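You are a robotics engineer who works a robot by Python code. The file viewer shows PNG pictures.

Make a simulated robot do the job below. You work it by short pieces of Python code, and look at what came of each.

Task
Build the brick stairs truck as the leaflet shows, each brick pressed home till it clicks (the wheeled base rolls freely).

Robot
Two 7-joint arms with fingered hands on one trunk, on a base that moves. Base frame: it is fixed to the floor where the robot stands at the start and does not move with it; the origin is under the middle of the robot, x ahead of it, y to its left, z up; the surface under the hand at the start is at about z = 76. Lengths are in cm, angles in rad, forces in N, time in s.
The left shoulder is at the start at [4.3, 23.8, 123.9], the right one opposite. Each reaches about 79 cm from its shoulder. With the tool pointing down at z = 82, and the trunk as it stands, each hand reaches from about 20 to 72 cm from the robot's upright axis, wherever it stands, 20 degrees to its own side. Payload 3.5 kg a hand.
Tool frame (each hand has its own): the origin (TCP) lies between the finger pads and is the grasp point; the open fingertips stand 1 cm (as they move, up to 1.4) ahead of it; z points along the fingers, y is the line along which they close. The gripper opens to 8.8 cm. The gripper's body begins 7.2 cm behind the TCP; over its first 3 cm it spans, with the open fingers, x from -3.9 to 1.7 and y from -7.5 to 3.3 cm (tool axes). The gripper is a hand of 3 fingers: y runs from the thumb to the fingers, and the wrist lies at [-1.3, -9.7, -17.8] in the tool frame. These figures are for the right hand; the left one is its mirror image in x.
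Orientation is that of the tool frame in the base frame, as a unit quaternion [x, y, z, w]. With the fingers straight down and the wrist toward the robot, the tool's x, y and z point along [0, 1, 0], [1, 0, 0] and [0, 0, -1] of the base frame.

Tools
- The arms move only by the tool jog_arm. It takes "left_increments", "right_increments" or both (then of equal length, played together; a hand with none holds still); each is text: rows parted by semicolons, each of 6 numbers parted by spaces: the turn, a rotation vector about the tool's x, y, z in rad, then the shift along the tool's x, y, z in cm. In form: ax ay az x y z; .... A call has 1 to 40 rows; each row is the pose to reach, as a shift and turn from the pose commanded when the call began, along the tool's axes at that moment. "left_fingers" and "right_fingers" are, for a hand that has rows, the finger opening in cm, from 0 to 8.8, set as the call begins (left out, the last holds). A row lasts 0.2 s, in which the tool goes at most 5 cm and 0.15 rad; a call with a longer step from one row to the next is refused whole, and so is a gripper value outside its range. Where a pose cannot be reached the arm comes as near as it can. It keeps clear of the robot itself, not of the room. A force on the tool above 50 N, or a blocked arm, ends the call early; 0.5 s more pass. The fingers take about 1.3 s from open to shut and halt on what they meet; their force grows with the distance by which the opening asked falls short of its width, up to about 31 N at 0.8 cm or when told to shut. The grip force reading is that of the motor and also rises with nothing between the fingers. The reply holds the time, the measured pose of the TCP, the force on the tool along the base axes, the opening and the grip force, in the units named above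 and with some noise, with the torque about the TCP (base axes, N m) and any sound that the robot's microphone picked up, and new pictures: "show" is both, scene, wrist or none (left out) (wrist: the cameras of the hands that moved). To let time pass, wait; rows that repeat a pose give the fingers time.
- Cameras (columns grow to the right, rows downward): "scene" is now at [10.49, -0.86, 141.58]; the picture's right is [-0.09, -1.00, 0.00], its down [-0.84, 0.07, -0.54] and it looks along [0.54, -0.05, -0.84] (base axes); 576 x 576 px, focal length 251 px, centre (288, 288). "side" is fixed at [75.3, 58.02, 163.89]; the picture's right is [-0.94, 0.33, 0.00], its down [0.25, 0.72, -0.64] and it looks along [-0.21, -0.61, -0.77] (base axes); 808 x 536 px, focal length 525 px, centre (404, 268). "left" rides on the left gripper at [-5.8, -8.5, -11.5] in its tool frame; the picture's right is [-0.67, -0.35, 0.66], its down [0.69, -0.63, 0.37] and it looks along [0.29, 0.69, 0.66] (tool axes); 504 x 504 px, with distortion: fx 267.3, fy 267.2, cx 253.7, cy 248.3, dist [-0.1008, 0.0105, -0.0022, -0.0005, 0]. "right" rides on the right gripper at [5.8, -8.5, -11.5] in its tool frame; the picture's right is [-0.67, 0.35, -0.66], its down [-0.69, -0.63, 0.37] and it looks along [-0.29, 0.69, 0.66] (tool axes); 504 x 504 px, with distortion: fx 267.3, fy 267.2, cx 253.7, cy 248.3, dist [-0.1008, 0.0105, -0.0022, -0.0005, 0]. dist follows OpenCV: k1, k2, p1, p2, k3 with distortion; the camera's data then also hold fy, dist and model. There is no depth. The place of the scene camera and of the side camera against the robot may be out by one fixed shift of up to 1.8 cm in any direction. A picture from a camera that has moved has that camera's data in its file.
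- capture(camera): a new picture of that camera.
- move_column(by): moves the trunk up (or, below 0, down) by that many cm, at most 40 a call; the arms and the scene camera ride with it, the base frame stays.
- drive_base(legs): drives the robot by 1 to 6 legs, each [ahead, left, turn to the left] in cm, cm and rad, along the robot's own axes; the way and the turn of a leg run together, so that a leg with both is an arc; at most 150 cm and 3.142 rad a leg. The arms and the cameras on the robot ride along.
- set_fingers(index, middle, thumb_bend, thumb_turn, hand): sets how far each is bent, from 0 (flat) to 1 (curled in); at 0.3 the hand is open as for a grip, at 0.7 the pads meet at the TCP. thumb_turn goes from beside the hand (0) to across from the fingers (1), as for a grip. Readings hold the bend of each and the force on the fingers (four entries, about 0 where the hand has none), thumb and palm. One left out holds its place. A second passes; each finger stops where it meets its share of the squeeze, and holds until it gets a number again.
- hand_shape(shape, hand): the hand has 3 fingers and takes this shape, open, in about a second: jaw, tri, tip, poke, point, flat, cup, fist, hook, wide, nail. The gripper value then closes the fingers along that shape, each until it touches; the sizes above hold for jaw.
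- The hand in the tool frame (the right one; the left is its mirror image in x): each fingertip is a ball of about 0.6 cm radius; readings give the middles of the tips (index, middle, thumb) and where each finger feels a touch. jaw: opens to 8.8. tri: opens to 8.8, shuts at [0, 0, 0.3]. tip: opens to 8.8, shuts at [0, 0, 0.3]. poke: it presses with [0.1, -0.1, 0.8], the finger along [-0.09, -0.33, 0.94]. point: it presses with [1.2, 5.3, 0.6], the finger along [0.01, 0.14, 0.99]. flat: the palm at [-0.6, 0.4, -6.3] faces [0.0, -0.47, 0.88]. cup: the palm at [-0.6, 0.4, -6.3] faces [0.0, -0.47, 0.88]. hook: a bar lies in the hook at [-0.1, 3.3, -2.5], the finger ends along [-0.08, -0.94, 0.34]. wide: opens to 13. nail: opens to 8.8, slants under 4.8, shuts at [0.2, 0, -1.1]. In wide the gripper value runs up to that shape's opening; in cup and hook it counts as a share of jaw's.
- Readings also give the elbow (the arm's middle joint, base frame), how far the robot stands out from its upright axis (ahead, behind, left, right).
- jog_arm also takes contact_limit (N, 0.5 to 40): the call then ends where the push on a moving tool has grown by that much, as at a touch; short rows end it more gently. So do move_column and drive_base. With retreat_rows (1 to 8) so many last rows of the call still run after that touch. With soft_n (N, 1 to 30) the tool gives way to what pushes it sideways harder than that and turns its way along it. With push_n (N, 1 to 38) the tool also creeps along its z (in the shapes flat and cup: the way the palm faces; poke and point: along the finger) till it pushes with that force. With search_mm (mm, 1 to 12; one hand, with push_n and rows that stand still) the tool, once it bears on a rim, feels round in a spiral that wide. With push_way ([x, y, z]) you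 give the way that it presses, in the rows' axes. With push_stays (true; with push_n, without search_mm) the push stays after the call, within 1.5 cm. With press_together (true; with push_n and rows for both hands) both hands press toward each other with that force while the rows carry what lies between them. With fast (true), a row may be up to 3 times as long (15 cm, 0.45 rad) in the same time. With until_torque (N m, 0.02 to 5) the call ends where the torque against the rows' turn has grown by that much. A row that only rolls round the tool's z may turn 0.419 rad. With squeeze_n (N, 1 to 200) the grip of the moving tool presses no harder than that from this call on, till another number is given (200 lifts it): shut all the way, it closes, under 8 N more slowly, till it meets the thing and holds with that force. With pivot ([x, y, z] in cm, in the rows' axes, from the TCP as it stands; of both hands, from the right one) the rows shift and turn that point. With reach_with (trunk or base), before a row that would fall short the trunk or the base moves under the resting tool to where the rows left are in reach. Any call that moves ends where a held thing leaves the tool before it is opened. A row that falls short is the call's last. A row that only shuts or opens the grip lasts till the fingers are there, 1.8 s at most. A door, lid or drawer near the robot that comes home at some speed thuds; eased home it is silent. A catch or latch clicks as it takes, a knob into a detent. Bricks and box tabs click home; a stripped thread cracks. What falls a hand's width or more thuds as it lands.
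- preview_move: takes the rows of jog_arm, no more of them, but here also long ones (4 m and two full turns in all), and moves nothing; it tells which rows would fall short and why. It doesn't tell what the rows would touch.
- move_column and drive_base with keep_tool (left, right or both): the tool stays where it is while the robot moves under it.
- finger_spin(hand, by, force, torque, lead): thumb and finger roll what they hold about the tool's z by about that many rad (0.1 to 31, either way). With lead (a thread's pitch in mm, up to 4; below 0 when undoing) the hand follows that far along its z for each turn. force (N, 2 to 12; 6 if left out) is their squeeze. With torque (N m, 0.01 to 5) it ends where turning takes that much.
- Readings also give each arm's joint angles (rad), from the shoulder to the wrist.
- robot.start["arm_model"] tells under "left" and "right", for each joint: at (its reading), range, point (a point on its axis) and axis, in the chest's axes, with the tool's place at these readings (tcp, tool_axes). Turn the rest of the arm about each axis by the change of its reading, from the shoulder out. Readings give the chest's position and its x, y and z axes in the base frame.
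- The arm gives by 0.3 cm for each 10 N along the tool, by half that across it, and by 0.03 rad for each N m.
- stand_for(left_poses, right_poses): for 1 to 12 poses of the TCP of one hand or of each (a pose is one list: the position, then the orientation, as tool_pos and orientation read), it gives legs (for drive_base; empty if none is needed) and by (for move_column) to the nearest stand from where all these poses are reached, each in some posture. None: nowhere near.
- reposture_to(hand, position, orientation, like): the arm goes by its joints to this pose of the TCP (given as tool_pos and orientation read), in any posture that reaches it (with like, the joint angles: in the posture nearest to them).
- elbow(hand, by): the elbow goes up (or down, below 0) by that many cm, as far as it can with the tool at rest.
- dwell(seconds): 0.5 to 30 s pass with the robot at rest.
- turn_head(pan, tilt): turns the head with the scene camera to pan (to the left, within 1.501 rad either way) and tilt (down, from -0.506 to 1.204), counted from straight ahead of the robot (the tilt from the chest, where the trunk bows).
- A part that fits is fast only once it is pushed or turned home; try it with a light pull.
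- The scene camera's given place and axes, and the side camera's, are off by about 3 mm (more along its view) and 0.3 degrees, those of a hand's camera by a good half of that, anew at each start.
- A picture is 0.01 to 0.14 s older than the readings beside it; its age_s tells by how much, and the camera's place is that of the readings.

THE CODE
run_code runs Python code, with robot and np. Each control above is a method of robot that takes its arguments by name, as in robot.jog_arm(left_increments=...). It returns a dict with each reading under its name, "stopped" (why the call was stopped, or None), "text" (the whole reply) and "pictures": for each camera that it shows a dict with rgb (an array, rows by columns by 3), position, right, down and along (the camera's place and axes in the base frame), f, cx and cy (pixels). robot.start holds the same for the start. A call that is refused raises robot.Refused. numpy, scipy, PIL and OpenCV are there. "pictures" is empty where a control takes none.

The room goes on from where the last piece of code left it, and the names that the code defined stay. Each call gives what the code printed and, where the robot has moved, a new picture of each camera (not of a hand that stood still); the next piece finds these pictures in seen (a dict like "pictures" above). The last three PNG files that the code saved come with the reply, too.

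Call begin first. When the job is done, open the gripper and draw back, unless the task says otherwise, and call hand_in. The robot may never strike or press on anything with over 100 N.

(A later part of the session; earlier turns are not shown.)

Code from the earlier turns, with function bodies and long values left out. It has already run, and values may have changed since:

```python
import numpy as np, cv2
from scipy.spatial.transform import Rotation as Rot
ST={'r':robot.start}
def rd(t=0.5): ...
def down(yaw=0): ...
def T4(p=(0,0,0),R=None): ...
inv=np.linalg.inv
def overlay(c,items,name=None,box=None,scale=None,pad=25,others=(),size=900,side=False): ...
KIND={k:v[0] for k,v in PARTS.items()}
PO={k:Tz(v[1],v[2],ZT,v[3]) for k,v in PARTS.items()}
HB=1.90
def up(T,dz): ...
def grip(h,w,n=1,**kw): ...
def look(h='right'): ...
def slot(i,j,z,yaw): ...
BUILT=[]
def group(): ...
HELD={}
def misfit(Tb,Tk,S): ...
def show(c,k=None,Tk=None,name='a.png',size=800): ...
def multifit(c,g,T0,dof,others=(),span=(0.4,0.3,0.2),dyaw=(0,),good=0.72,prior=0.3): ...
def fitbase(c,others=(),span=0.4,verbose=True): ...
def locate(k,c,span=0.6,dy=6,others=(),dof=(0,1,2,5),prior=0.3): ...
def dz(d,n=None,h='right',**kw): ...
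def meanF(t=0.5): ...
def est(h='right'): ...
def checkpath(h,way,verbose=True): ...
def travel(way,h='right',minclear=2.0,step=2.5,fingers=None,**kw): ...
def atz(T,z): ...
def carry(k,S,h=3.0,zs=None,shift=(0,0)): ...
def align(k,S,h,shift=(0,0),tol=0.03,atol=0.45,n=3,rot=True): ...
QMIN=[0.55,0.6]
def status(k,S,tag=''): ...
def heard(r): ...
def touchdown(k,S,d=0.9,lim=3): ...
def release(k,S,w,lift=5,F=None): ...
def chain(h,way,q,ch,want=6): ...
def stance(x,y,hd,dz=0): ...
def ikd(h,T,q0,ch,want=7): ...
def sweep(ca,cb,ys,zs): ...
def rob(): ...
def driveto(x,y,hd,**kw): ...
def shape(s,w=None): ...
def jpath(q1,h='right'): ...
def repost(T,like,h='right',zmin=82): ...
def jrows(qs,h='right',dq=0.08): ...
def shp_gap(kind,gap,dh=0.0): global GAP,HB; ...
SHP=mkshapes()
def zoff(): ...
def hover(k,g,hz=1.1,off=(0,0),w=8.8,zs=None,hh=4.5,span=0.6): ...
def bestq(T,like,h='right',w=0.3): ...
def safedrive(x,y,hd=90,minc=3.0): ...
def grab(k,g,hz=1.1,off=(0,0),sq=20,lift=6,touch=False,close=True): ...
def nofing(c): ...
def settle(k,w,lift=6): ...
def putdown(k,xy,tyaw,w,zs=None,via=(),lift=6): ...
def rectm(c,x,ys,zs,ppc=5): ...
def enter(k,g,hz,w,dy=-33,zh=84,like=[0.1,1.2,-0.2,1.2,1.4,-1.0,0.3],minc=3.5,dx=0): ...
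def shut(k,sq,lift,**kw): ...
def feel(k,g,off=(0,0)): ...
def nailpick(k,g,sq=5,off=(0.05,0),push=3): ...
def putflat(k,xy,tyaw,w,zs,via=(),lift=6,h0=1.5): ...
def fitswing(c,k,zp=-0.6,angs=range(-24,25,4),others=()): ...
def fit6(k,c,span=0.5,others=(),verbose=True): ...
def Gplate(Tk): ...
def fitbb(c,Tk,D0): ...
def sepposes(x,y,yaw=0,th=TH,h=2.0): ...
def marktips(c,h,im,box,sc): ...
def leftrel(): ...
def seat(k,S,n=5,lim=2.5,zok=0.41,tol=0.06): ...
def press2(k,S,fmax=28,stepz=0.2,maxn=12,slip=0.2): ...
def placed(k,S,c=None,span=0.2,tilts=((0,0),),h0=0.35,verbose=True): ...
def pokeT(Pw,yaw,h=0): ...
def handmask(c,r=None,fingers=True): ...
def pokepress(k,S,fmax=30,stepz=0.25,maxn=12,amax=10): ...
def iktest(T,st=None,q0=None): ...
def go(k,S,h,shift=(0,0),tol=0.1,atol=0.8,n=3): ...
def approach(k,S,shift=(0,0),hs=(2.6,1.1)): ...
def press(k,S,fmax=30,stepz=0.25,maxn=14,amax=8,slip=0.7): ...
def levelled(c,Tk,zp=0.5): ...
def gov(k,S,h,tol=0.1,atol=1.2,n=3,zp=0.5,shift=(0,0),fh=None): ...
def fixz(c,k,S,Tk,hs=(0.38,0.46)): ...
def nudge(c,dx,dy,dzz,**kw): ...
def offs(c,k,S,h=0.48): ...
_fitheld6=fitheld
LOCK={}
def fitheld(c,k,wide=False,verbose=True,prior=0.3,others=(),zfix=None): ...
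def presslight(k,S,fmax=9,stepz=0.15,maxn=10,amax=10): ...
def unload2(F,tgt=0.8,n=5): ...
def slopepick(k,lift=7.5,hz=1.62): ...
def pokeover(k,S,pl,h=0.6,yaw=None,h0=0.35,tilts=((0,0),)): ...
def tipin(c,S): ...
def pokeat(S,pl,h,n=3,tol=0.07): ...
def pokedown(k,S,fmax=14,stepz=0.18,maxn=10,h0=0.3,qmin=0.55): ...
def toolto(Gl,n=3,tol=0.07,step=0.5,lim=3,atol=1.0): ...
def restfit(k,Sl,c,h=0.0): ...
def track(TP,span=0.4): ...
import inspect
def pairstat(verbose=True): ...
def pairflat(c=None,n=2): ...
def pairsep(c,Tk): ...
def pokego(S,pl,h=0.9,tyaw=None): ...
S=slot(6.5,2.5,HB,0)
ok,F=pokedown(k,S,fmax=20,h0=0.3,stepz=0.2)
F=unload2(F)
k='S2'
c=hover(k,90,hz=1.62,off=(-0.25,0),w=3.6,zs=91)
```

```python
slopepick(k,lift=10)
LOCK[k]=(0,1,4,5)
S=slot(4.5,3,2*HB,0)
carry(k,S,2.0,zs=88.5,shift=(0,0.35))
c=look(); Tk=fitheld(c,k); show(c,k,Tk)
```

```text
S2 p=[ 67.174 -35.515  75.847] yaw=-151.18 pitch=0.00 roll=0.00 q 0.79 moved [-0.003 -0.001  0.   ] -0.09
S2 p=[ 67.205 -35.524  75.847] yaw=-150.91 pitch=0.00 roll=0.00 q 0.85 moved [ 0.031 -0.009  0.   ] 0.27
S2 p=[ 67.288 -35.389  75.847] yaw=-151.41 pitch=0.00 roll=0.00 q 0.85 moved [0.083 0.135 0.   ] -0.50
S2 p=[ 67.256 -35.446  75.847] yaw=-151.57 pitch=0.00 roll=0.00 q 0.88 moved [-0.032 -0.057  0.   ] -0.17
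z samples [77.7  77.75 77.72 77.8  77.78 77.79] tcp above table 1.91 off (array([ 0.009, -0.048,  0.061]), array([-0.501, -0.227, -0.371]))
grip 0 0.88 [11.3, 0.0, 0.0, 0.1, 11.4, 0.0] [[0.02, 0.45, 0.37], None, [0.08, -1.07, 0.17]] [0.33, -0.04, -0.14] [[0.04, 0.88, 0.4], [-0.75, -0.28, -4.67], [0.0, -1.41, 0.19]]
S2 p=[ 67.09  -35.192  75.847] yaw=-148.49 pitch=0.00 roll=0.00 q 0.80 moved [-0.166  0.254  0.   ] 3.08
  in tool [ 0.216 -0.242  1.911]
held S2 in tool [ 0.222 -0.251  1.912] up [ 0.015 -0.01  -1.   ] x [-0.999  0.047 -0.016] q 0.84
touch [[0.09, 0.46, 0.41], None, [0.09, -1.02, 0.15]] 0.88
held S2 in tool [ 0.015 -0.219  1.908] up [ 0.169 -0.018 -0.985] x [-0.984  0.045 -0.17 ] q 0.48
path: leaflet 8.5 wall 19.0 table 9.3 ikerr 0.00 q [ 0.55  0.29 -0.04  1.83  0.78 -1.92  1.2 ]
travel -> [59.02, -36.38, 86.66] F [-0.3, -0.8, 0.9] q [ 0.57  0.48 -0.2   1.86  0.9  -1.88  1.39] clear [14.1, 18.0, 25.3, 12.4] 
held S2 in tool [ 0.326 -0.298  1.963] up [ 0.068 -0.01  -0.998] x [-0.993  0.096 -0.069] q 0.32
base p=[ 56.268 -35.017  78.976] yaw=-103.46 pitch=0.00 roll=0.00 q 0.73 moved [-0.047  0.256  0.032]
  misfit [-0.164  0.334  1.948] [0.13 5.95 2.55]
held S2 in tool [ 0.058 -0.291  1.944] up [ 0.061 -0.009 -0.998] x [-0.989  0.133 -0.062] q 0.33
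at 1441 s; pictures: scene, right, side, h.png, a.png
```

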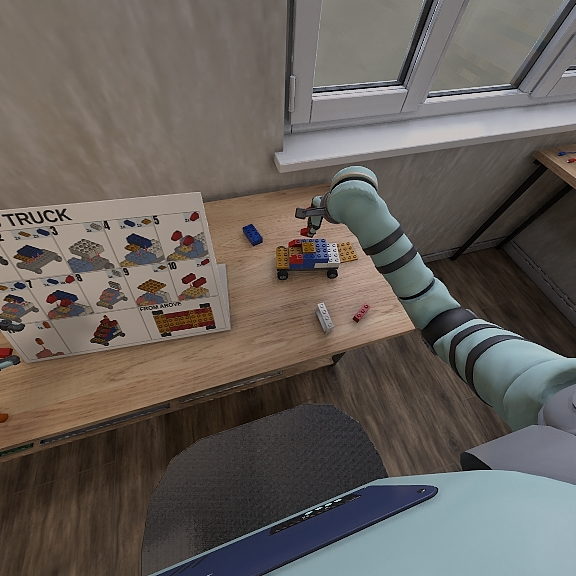

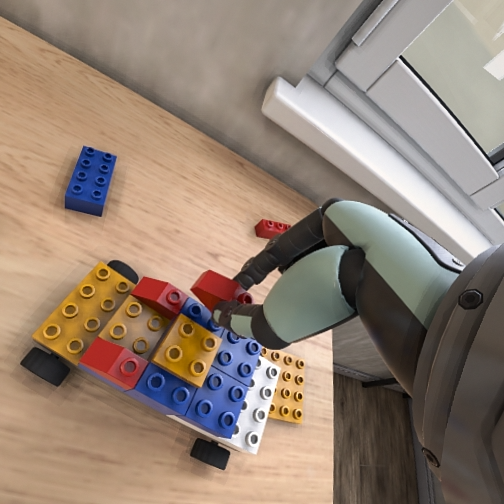

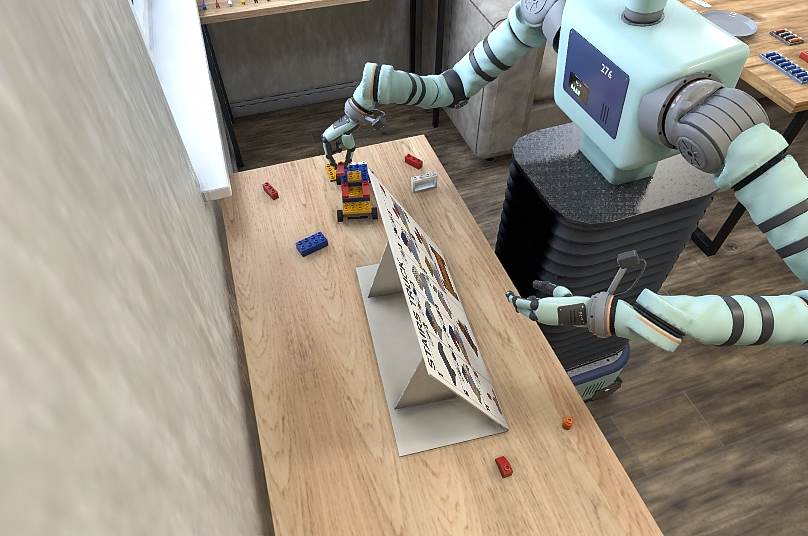

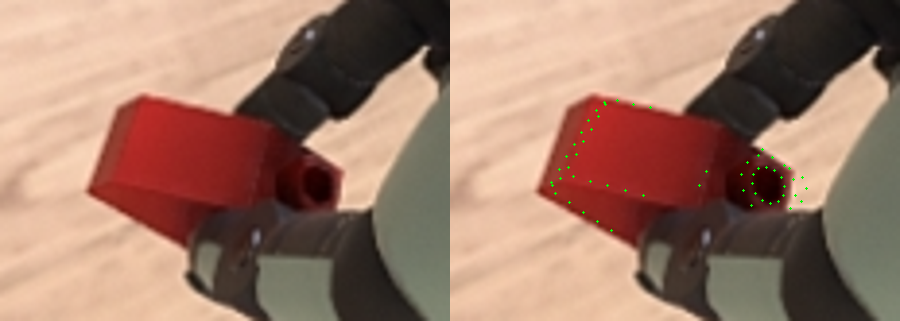

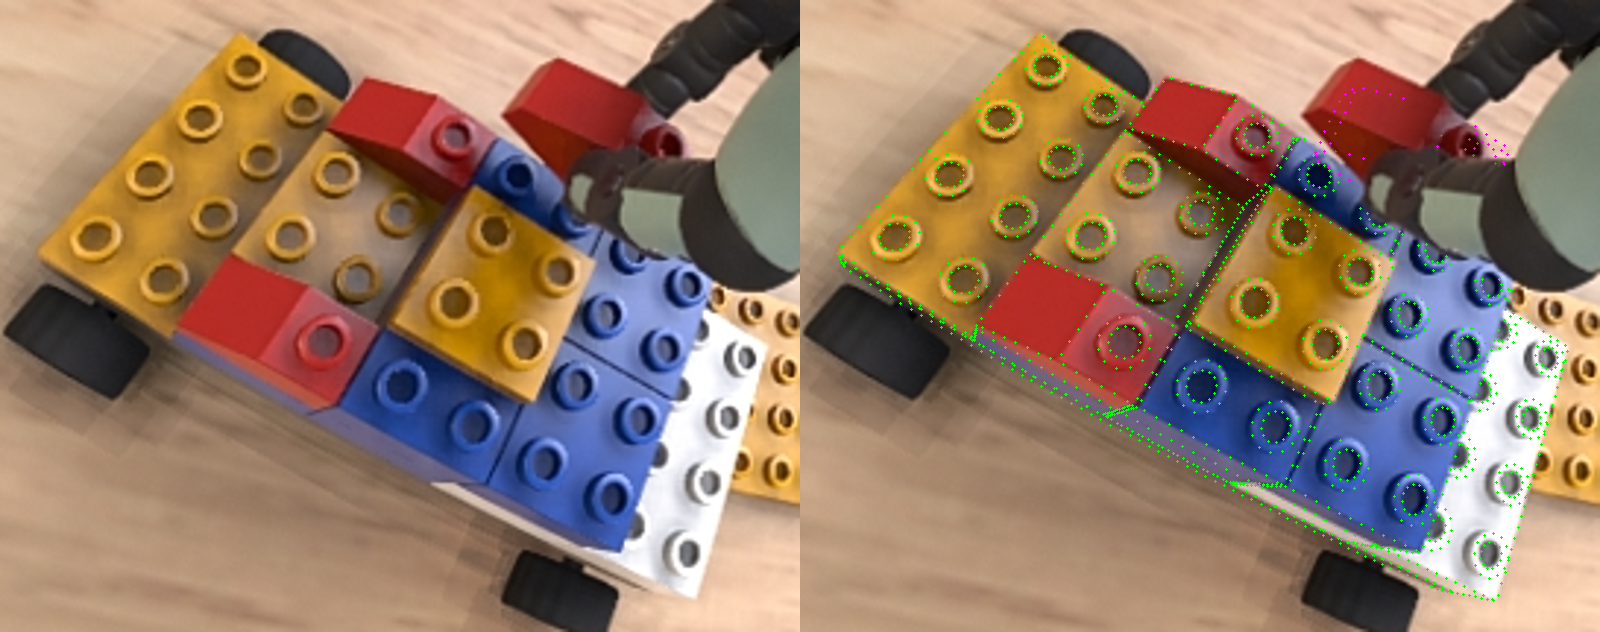

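```python
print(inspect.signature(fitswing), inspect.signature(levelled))
H0=np.eye(4); H0[:3,:3]=np.array([[-1,0,0],[0,1,0],[0,0,-1.]]); H0[:3,3]=(0.216,-0.242,1.911)
def swingfit(c,k,H0,angs=range(-40,41,10),zp=0.3):
    cc=nofing(c); best=None
    for a in angs:
        Hs=T4((0,0,zp))@T4(R=Rot.from_euler('y',a,degrees=True))@T4((0,0,-zp))@H0
        T,q=multifit(cc,SHP[KIND[k]],c['tool']@Hs,(0,1,2,4,5),(),span=(0.15,0.1,0.1))
        if best is None or q>best[1]: best=(T,q,a)
    T,q,a=best; H=inv(c['tool'])@T; HELD[k]=H; print('swing start',a,'q %.2f'%q,'in tool',H[:3,3],'up',H[:3,2],'x',H[:3,0]); return T
c=look(); Tk=swingfit(c,k,H0)
overlay(c,[(SHP[KIND[k]],Tk)],'a.png',size=500,pad=25,side=True)
print(rd().get('right_touch') if isinstance(rd(),dict) else None)
```

```text
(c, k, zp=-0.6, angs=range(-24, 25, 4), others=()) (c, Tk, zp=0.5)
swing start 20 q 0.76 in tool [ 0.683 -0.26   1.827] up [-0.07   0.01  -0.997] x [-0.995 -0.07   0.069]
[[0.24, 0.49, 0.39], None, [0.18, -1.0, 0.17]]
at 1442 s; pictures: scene, side, a.png
```

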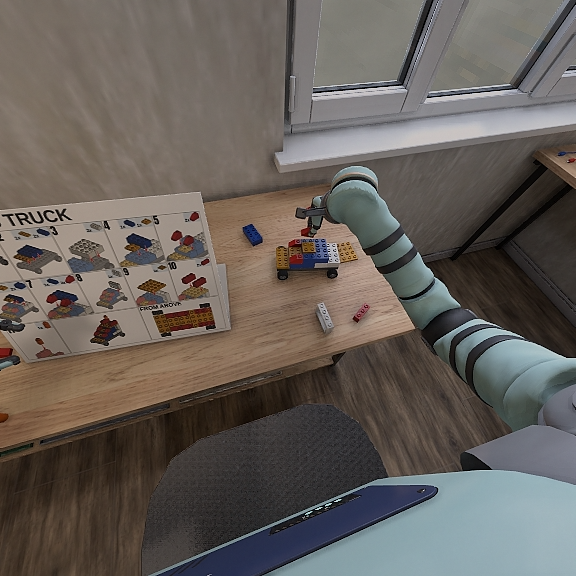

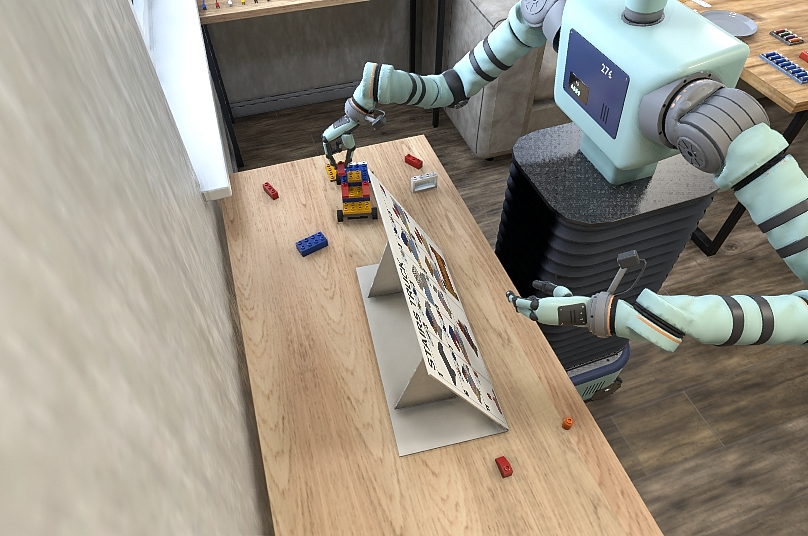

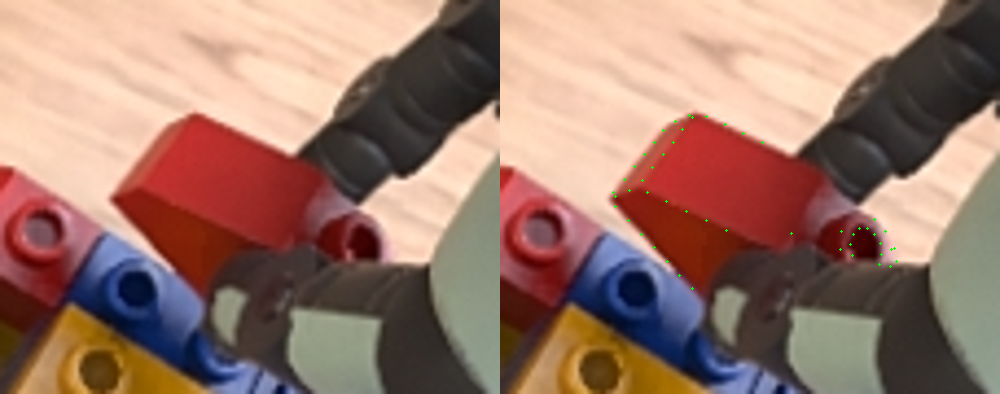

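```python
def fitheld(c,k,wide=False,verbose=True,prior=0.3,others=(),zfix=None):
    if k not in LOCK: return _fitheld6(c,k,wide,verbose,prior,others,zfix)
    cc=nofing(c); dof=LOCK[k]; best=None
    for dx in (0,0.25,-0.25):
        T0=c['tool']@T4((dx,0,0))@HELD[k]
        T,q=multifit(cc,SHP[KIND[k]],T0,dof,others,span=(0.2,0.2,0.1 if 2 in dof else 0),dyaw=(0,),prior=prior)
        if best is None or q>best[1]: best=(T,q)
        if q>0.78: break
    T,q=best; H=inv(c['tool'])@T
    if verbose: print('held',k,'in tool',H[:3,3],'up',H[:3,2],'x',H[:3,0],'q %.2f'%q)
    HELD[k]=H; ST['qk']=q; return T
H=HELD[k].copy(); H[2,3]=1.9; HELD[k]=H
c=look(); Tk=fitheld(c,k); print(QMIN)
c,Tk,Tb=go(k,S,1.0,shift=(0,0.35),tol=0.15,atol=2,n=1)
Tk=fitheld(c,k); show(c,k,Tk); print(ST['r'].get('right_touch'))
```

```text
held S2 in tool [ 0.54  -0.223  1.91 ] up [-0.054  0.01  -0.999] x [-0.996  0.068  0.054] q 0.83
[0.5, 0.6]
  go [-0.347  0.047  2.062] [-0.67 13.17  1.07] q 0.81 0.74
  go [-0.045  0.019  0.961] [ 0.3  -0.32 -0.4 ] q 0.71 0.71
held S2 in tool [ 0.545 -0.218  1.924] up [-0.05   0.01  -0.999] x [-0.997  0.058  0.05 ] q 0.70
[[0.33, 0.54, 0.39], None, [0.32, -1.03, 0.29]]
at 1443 s; pictures: scene, right, side, a.png
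```

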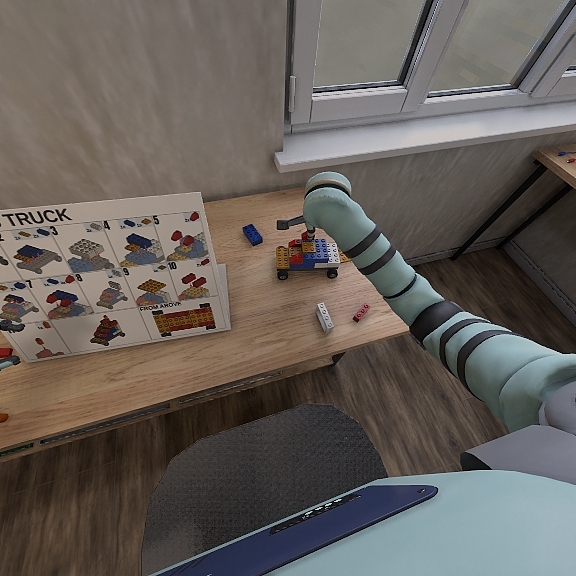

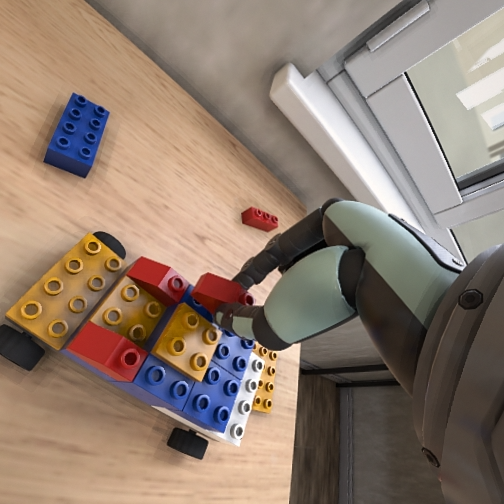

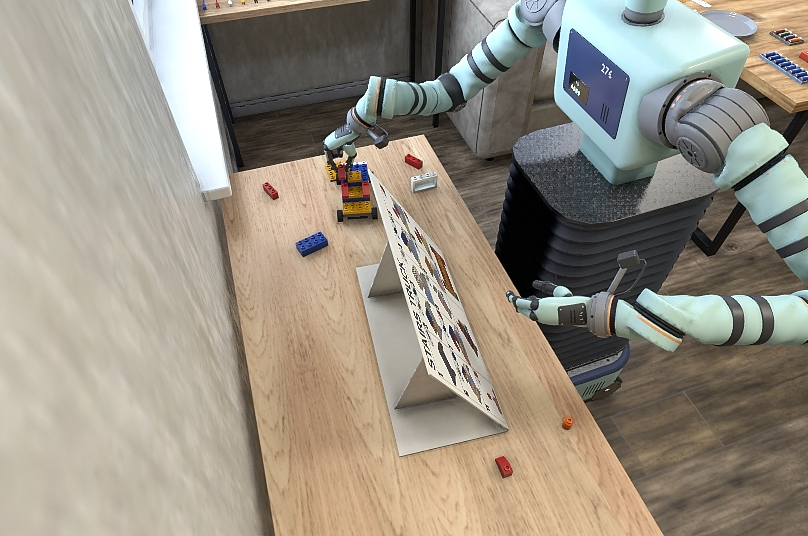

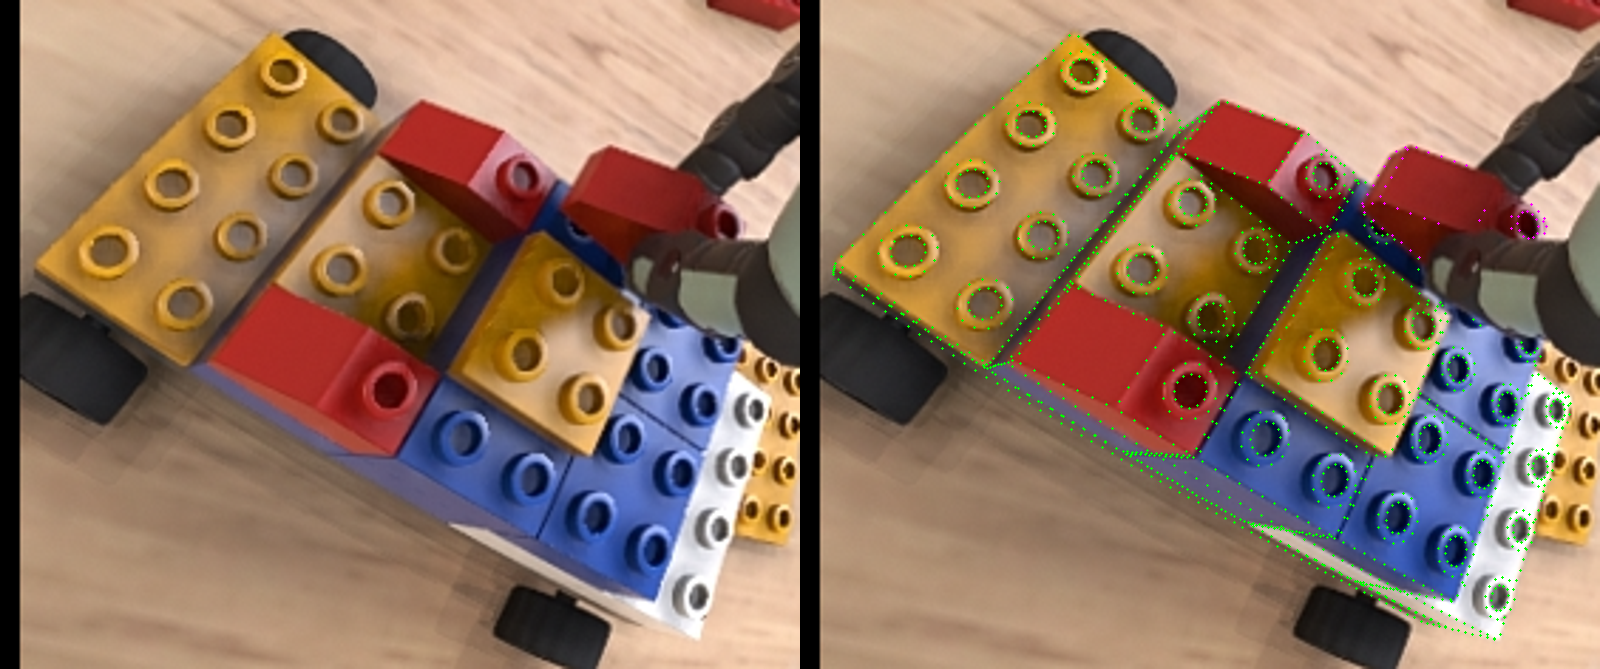

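```python
c,Tk,Tb=go(k,S,0.75,tol=0.05,atol=1.5,n=3)
r=dz(0.6,10,contact_limit=1.5); F=meanF(); c,Tk,dp,da=status(k,S); show(c,k,Tk); print(ST['r'].get('right_touch'))
```

```text
go [-0.045  0.363  0.974] [ 0.29 -0.69 -0.42] q 0.72 0.71
  go [-0.008  0.031  0.716] [-0.29  0.88 -0.15] q 0.74 0.72
  >> ["stopped in row 5 (right hand): the force on the tool changed by as much as was asked; the commanded pose now lies on the row's line, as far along as the tool got"]
  F [0.78, -0.27, -0.41] M [0.0, -0.02, -0.03] fingers [11.6, 0.0, 0.1, 0.0, 10.8, 0.0] 
    misfit [-0.143  0.183  0.613] [-0.33  6.11 -6.3 ] held [ 0.755 -0.221  1.91 ] q 0.78 0.72
[[0.45, 0.55, 0.4], None, [0.34, -1.16, 0.32]]
at 1446 s; pictures: scene, right, side, a.png
```

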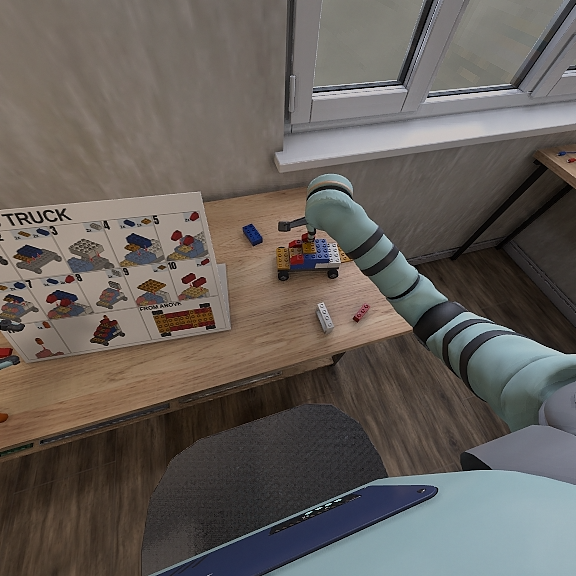

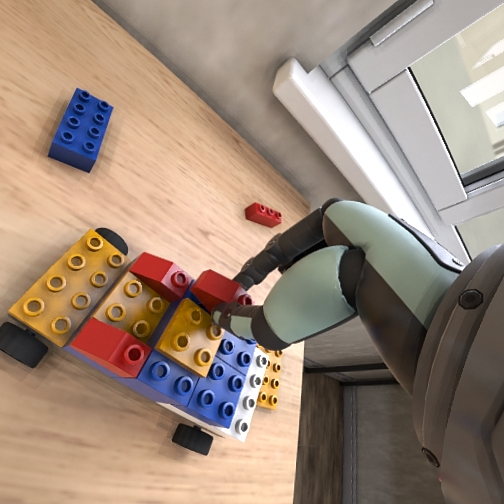

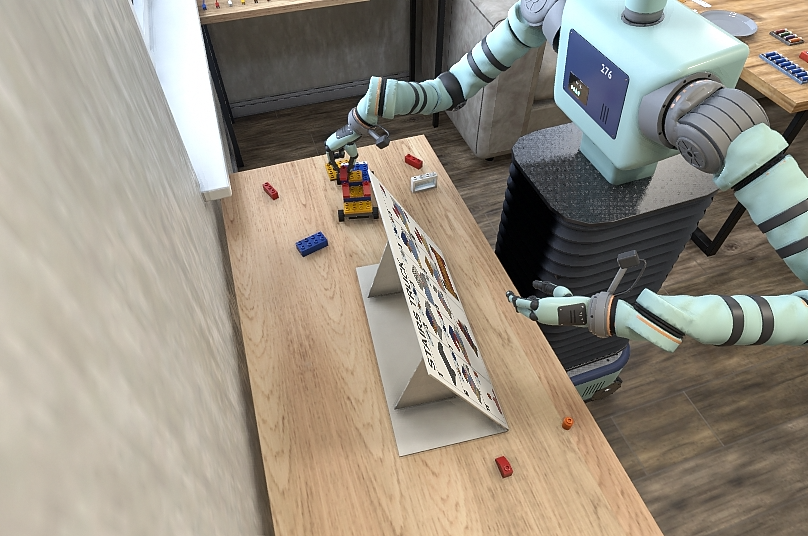

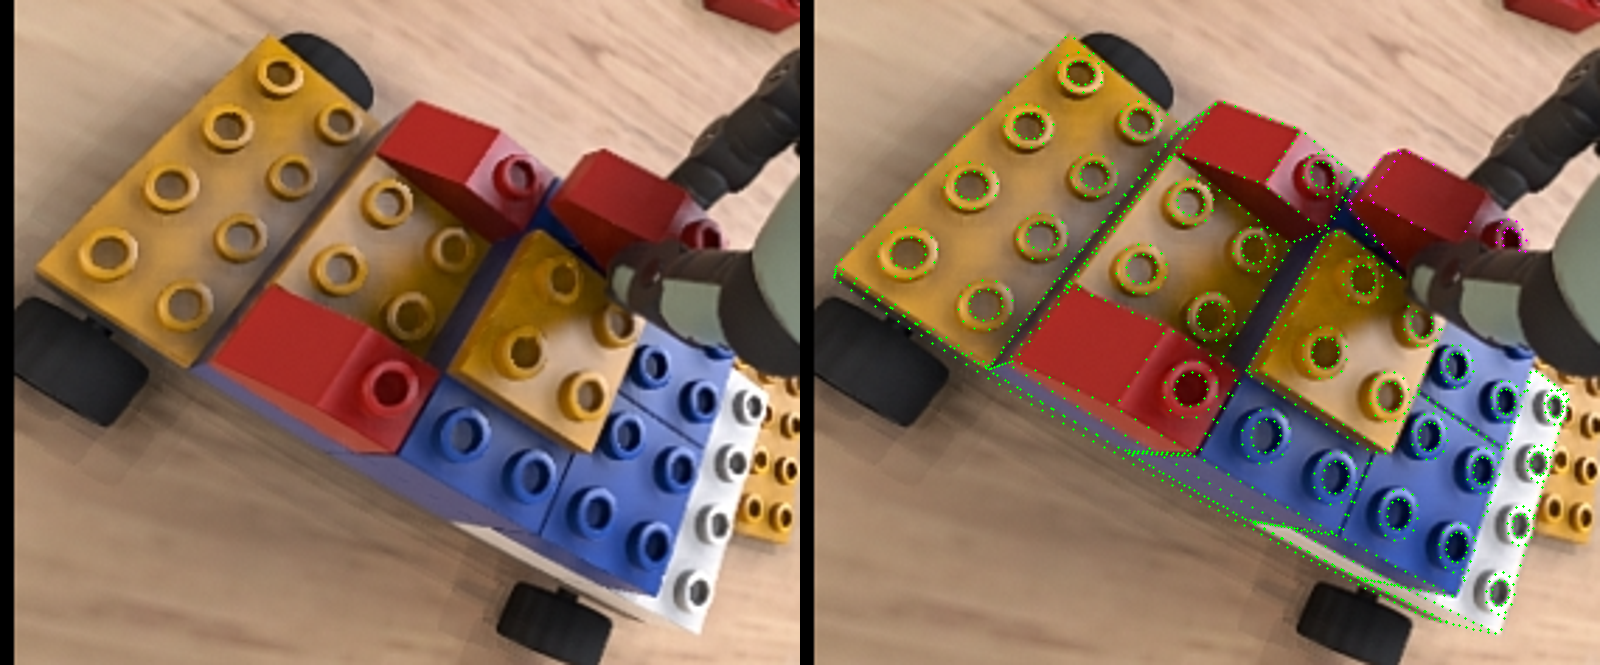

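```python
r=nudge(c,0.05,0.15,0.35,fingers=0,squeeze_n=7); F=meanF(); print(ST['r'].get('right_touch'),ST['r']['right_width'])
c,Tk,dp,da=status(k,S); Tk=fitheld(c,k); show(c,k,Tk)
```

```text
F [0.13, -0.23, 0.26] M [-0.01, 0.0, -0.01] fingers [6.7, 0.0, 0.0, 0.0, 6.7, 0.0] 
[[0.21, 0.49, 0.39], None, [0.18, -1.09, 0.37]] 0.99
    misfit [0.077 0.341 0.908] [-0.48  3.18 -6.92] held [ 0.533 -0.206  1.946] q 0.83 0.73
held S2 in tool [ 0.533 -0.206  1.946] up [-0.108  0.014 -0.994] x [-0.993 -0.043  0.107] q 0.83
at 1448 s; pictures: scene, right, side, a.png
```

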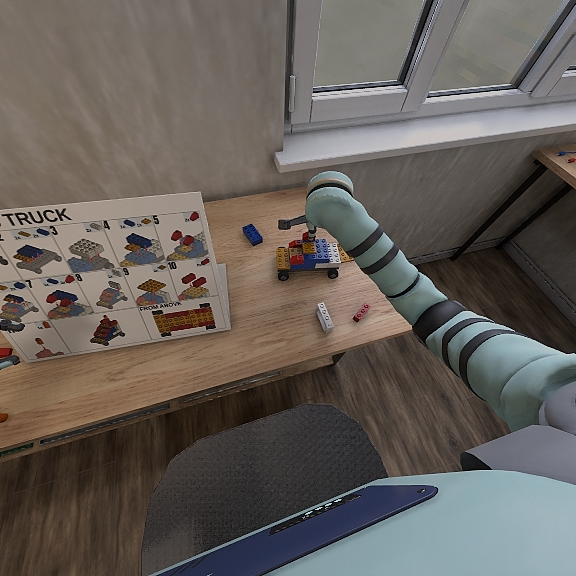

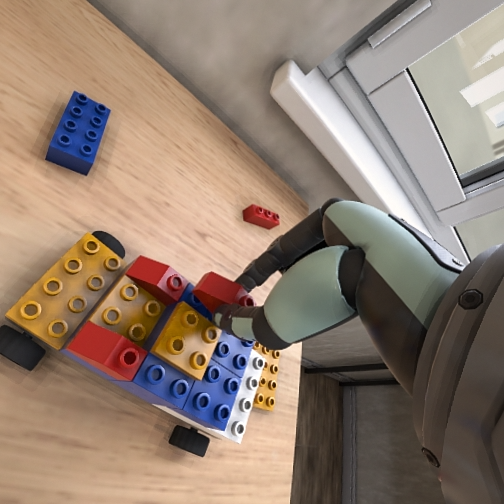

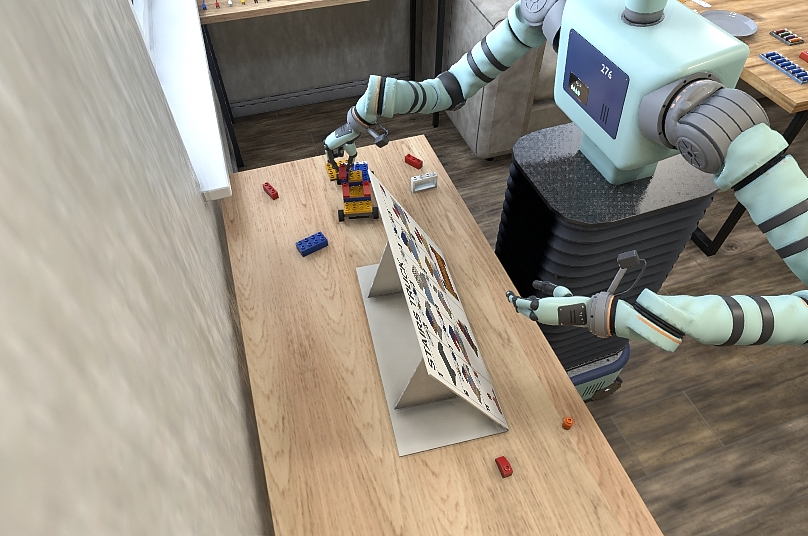

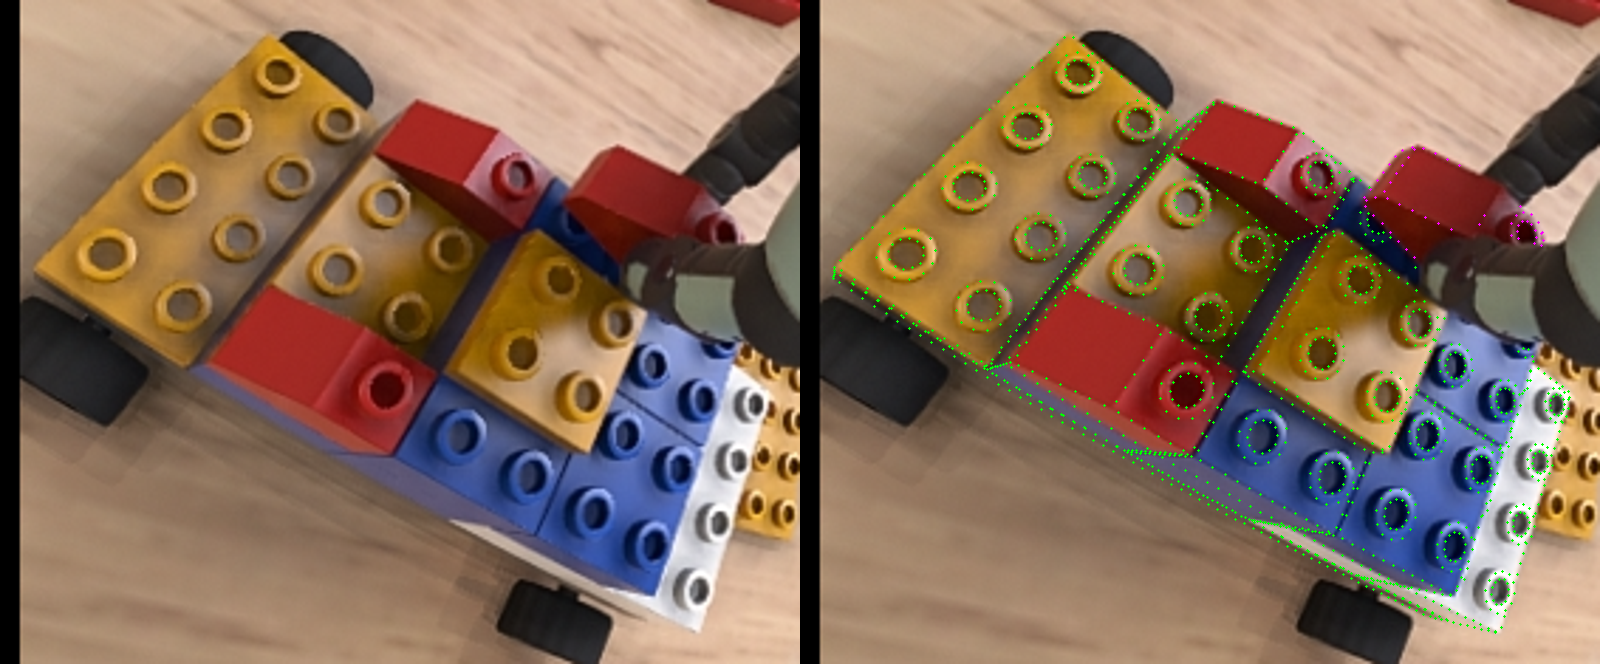

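```python
c,Tk,Tb=go(k,S,0.85,shift=(0,0.2),tol=0.1,atol=1.5,n=2)
c,Tk,Tb=go(k,S,0.58,shift=(0,0.12),tol=0.08,atol=1.5,n=1)
c,Tk,Tb=go(k,S,0.55,shift=(0,0.0),tol=0.05,atol=1.5,n=2)
F=meanF(); show(c,k,Tk); print(ST['r'].get('right_touch'))
```

```text
go [0.079 0.141 0.908] [-0.49  3.05 -6.96] q 0.83 0.72
  go [ 0.039 -0.049  0.915] [ 0.06 -0.07  0.24] q 0.77 0.72
  go [0.029 0.009 0.94 ] [ 0.06 -0.13  0.03] q 0.77 0.73
  go [ 0.03  -0.03   0.567] [0.06 1.5  4.95] q 0.81 0.70
  go [0.03  0.091 0.568] [0.06 1.43 4.95] q 0.82 0.71
  go [0.103 0.026 0.597] [-0.17 -2.23  0.91] q 0.74 0.75
  go [0.096 0.036 0.512] [-0.06 -1.37  1.06] q 0.78 0.74
  F [0.44, -0.39, -0.07] M [0.03, 0.0, 0.0] fingers [6.9, 0.0, 0.0, 0.0, 6.3, 0.0] 
[[0.15, 0.49, 0.43], None, [0.11, -1.14, 0.24]]
at 1452 s; pictures: scene, right, side, a.png
```

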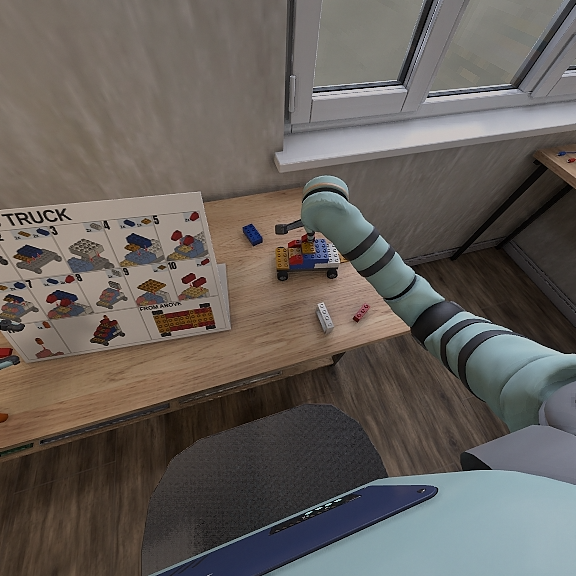

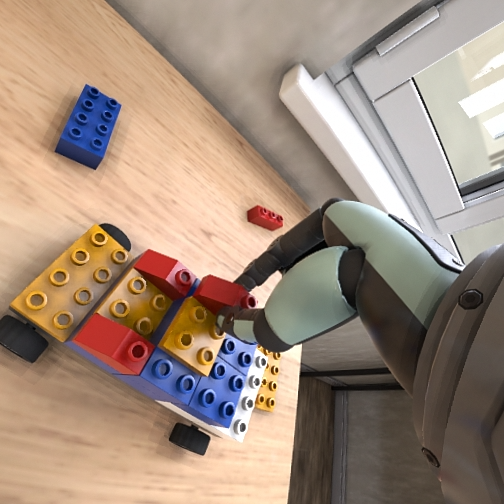

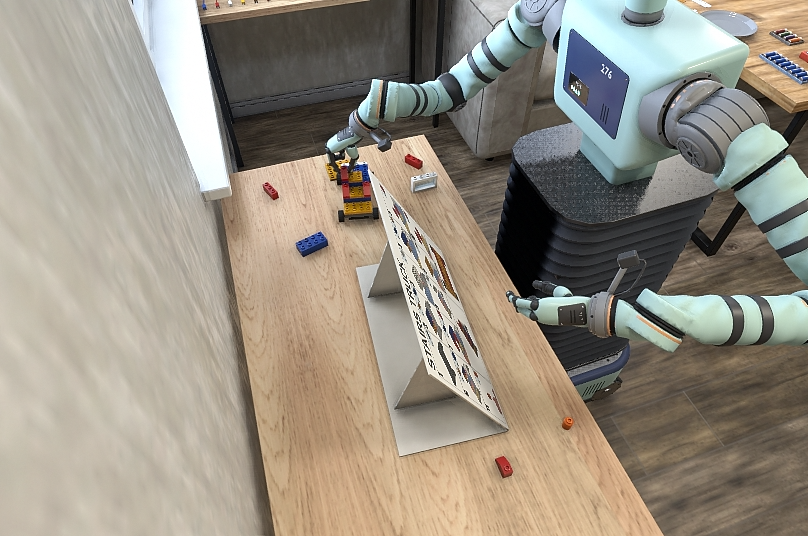

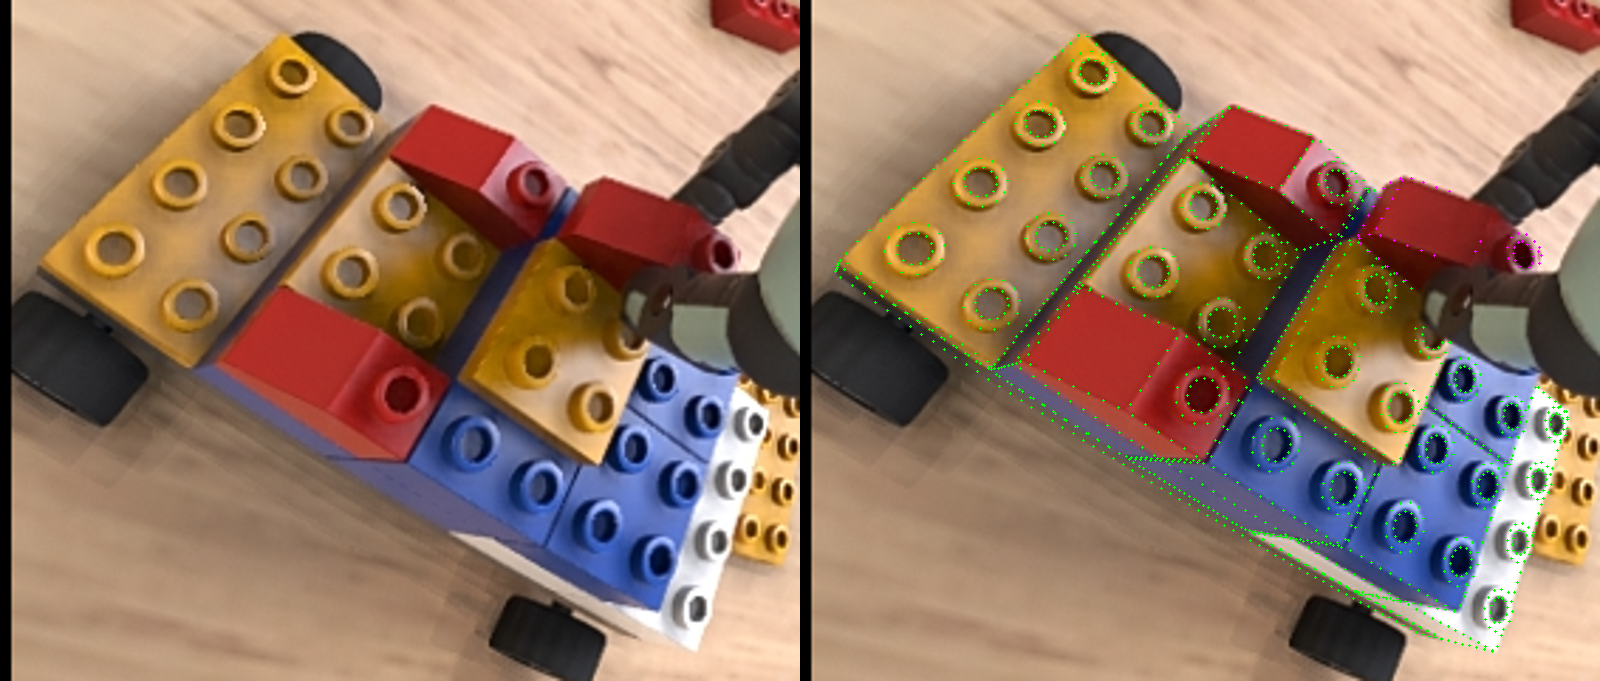

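```python
r=nudge(c,-0.09,0,0.0); c,Tk,dp,da=status(k,S); F=meanF()
if abs(dp[0])>0.06: r=nudge(c,-dp[0],0,0.0); c,Tk,dp,da=status(k,S)
ok,F=presslight(k,S,fmax=1.5,stepz=0.1,maxn=4)
c,Tk,dp,da=status(k,S); show(c,k,Tk)
```

```text
misfit [ 0.088 -0.01   0.544] [-0.02 -1.54 -1.19] held [ 0.413 -0.287  1.881] q 0.75 0.74
  F [1.39, -0.16, 0.4] M [-0.01, -0.03, 0.01] fingers [7.4, 0.0, 0.0, 0.0, 6.3, 0.0] 
    misfit [ 0.09  -0.003  0.498] [ 0.02 -1.43 -1.07] held [ 0.407 -0.276  1.896] q 0.77 0.72
  F [0.93, -0.12, 0.81] M [0.01, 0.01, 0.02] fingers [7.3, 0.1, 0.1, 0.1, 6.4, 0.0] 
    misfit [ 0.079 -0.009  0.448] [-0.   -0.06 -0.55] held [ 0.439 -0.26   1.895] q 0.74 0.73
       1.13 [[0.11, 0.5, 0.32], None, [0.11, -1.11, 0.13]]
  F [-0.16, 0.28, 1.47] M [0.03, 0.02, -0.01] fingers [6.9, 0.0, 0.0, 0.1, 7.8, 0.0] 
    misfit [0.001 0.036 0.357] [-0.08  2.07 -0.02] held [ 0.477 -0.273  1.891] q 0.84 0.75
       1.13 [[0.06, 0.45, 0.33], None, [0.17, -1.23, 0.28]]
  F [0.73, -0.08, 3.18] M [0.02, 0.05, 0.04] fingers [7.4, 0.0, 0.1, 0.0, 9.5, 0.0] 
    misfit [-0.     0.01   0.373] [-0.08  1.14 -0.28] held [ 0.457 -0.282  1.863] q 0.74 0.74
       1.13 [[0.14, 0.58, 0.28], None, [0.11, -1.31, 0.34]]
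    misfit [-0.011 -0.012  0.401] [-0.08  1.05 -0.47] held [ 0.464 -0.304  1.836] q 0.75 0.73
at 1459 s; pictures: scene, side, a.png
```

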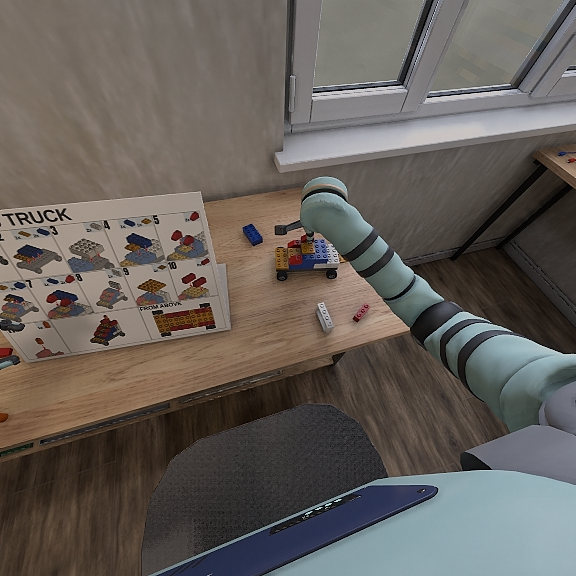

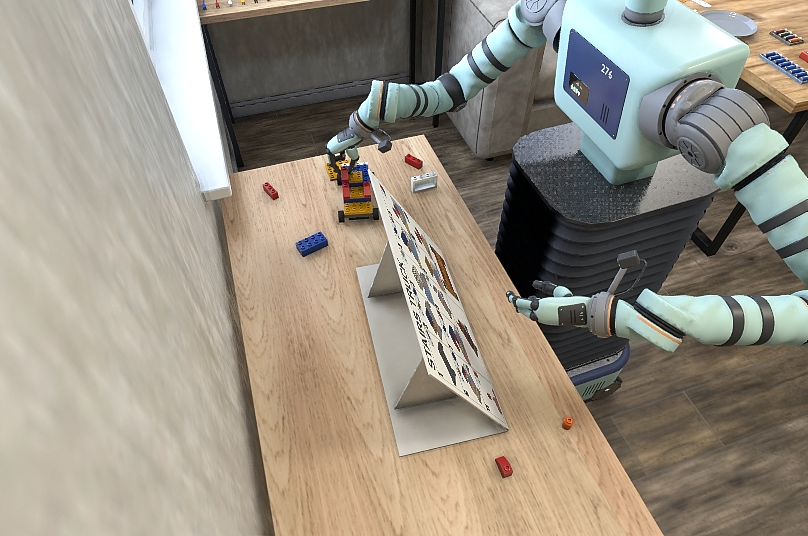

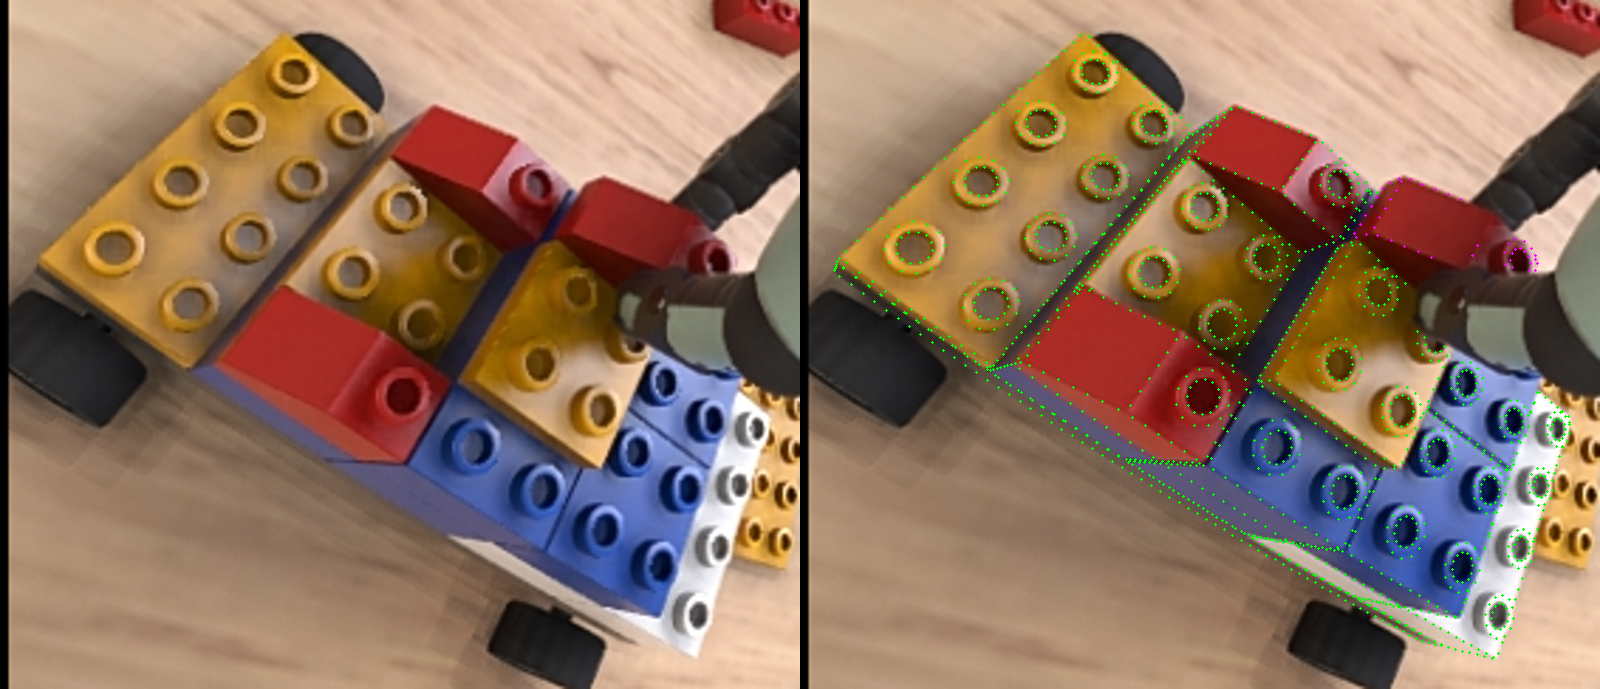

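```python
F=unload2([0,0,3.2],tgt=0.8,n=3)
r=grip('right',2.1,3); F=meanF(); print(r['right_width'])
dz(-0.5,3)
c,T,dp,da=placed(k,S,h0=0.37)
Hl=T4((0.35,0,2.35))@T4(R=down(90))
c=toolto(up(S,0.37)@Hl,n=3,tol=0.08)
c,T,dp,da=placed(k,S,h0=0.37); show(c,k,T)
```

```text
F [1.62, -0.36, 1.31] M [0.02, -0.02, -0.02] fingers [7.5, 0.0, 0.0, 0.0, 7.9, 0.0] 
  F [-0.01, -0.2, 1.1] M [-0.01, 0.0, 0.01] fingers [7.0, 0.0, 0.0, 0.1, 6.8, 0.0] 
  F [-0.68, 0.0, -0.02] M [0.0, 0.02, 0.0] fingers [6.4, 0.1, 0.0, 0.0, 6.8, 0.1] 
  F [0.23, -0.15, -0.1] M [-0.02, -0.01, -0.01] fingers [0.0, 0.1, 0.1, 0.0, 0.0, 0.0] 
2.29
  placed S2 [0.04  0.096 0.301] [-1.87  0.25  0.58] q 0.80 0.75
   toolto [-0.257 -0.181 -0.155] [ 4.9 -0.7  2.9] q 0.72
   toolto [-0.021  0.091  0.027] [ 0.1  0.5 -0.4] q 0.75
   toolto [-0.042 -0.029 -0.053] [-0.  -0.   0.1] q 0.73
  placed S2 [-0.013 -0.035  0.447] [-2.61 -0.69 -0.39] q 0.74 0.74
at 1468 s; pictures: scene, right, side, a.png
```

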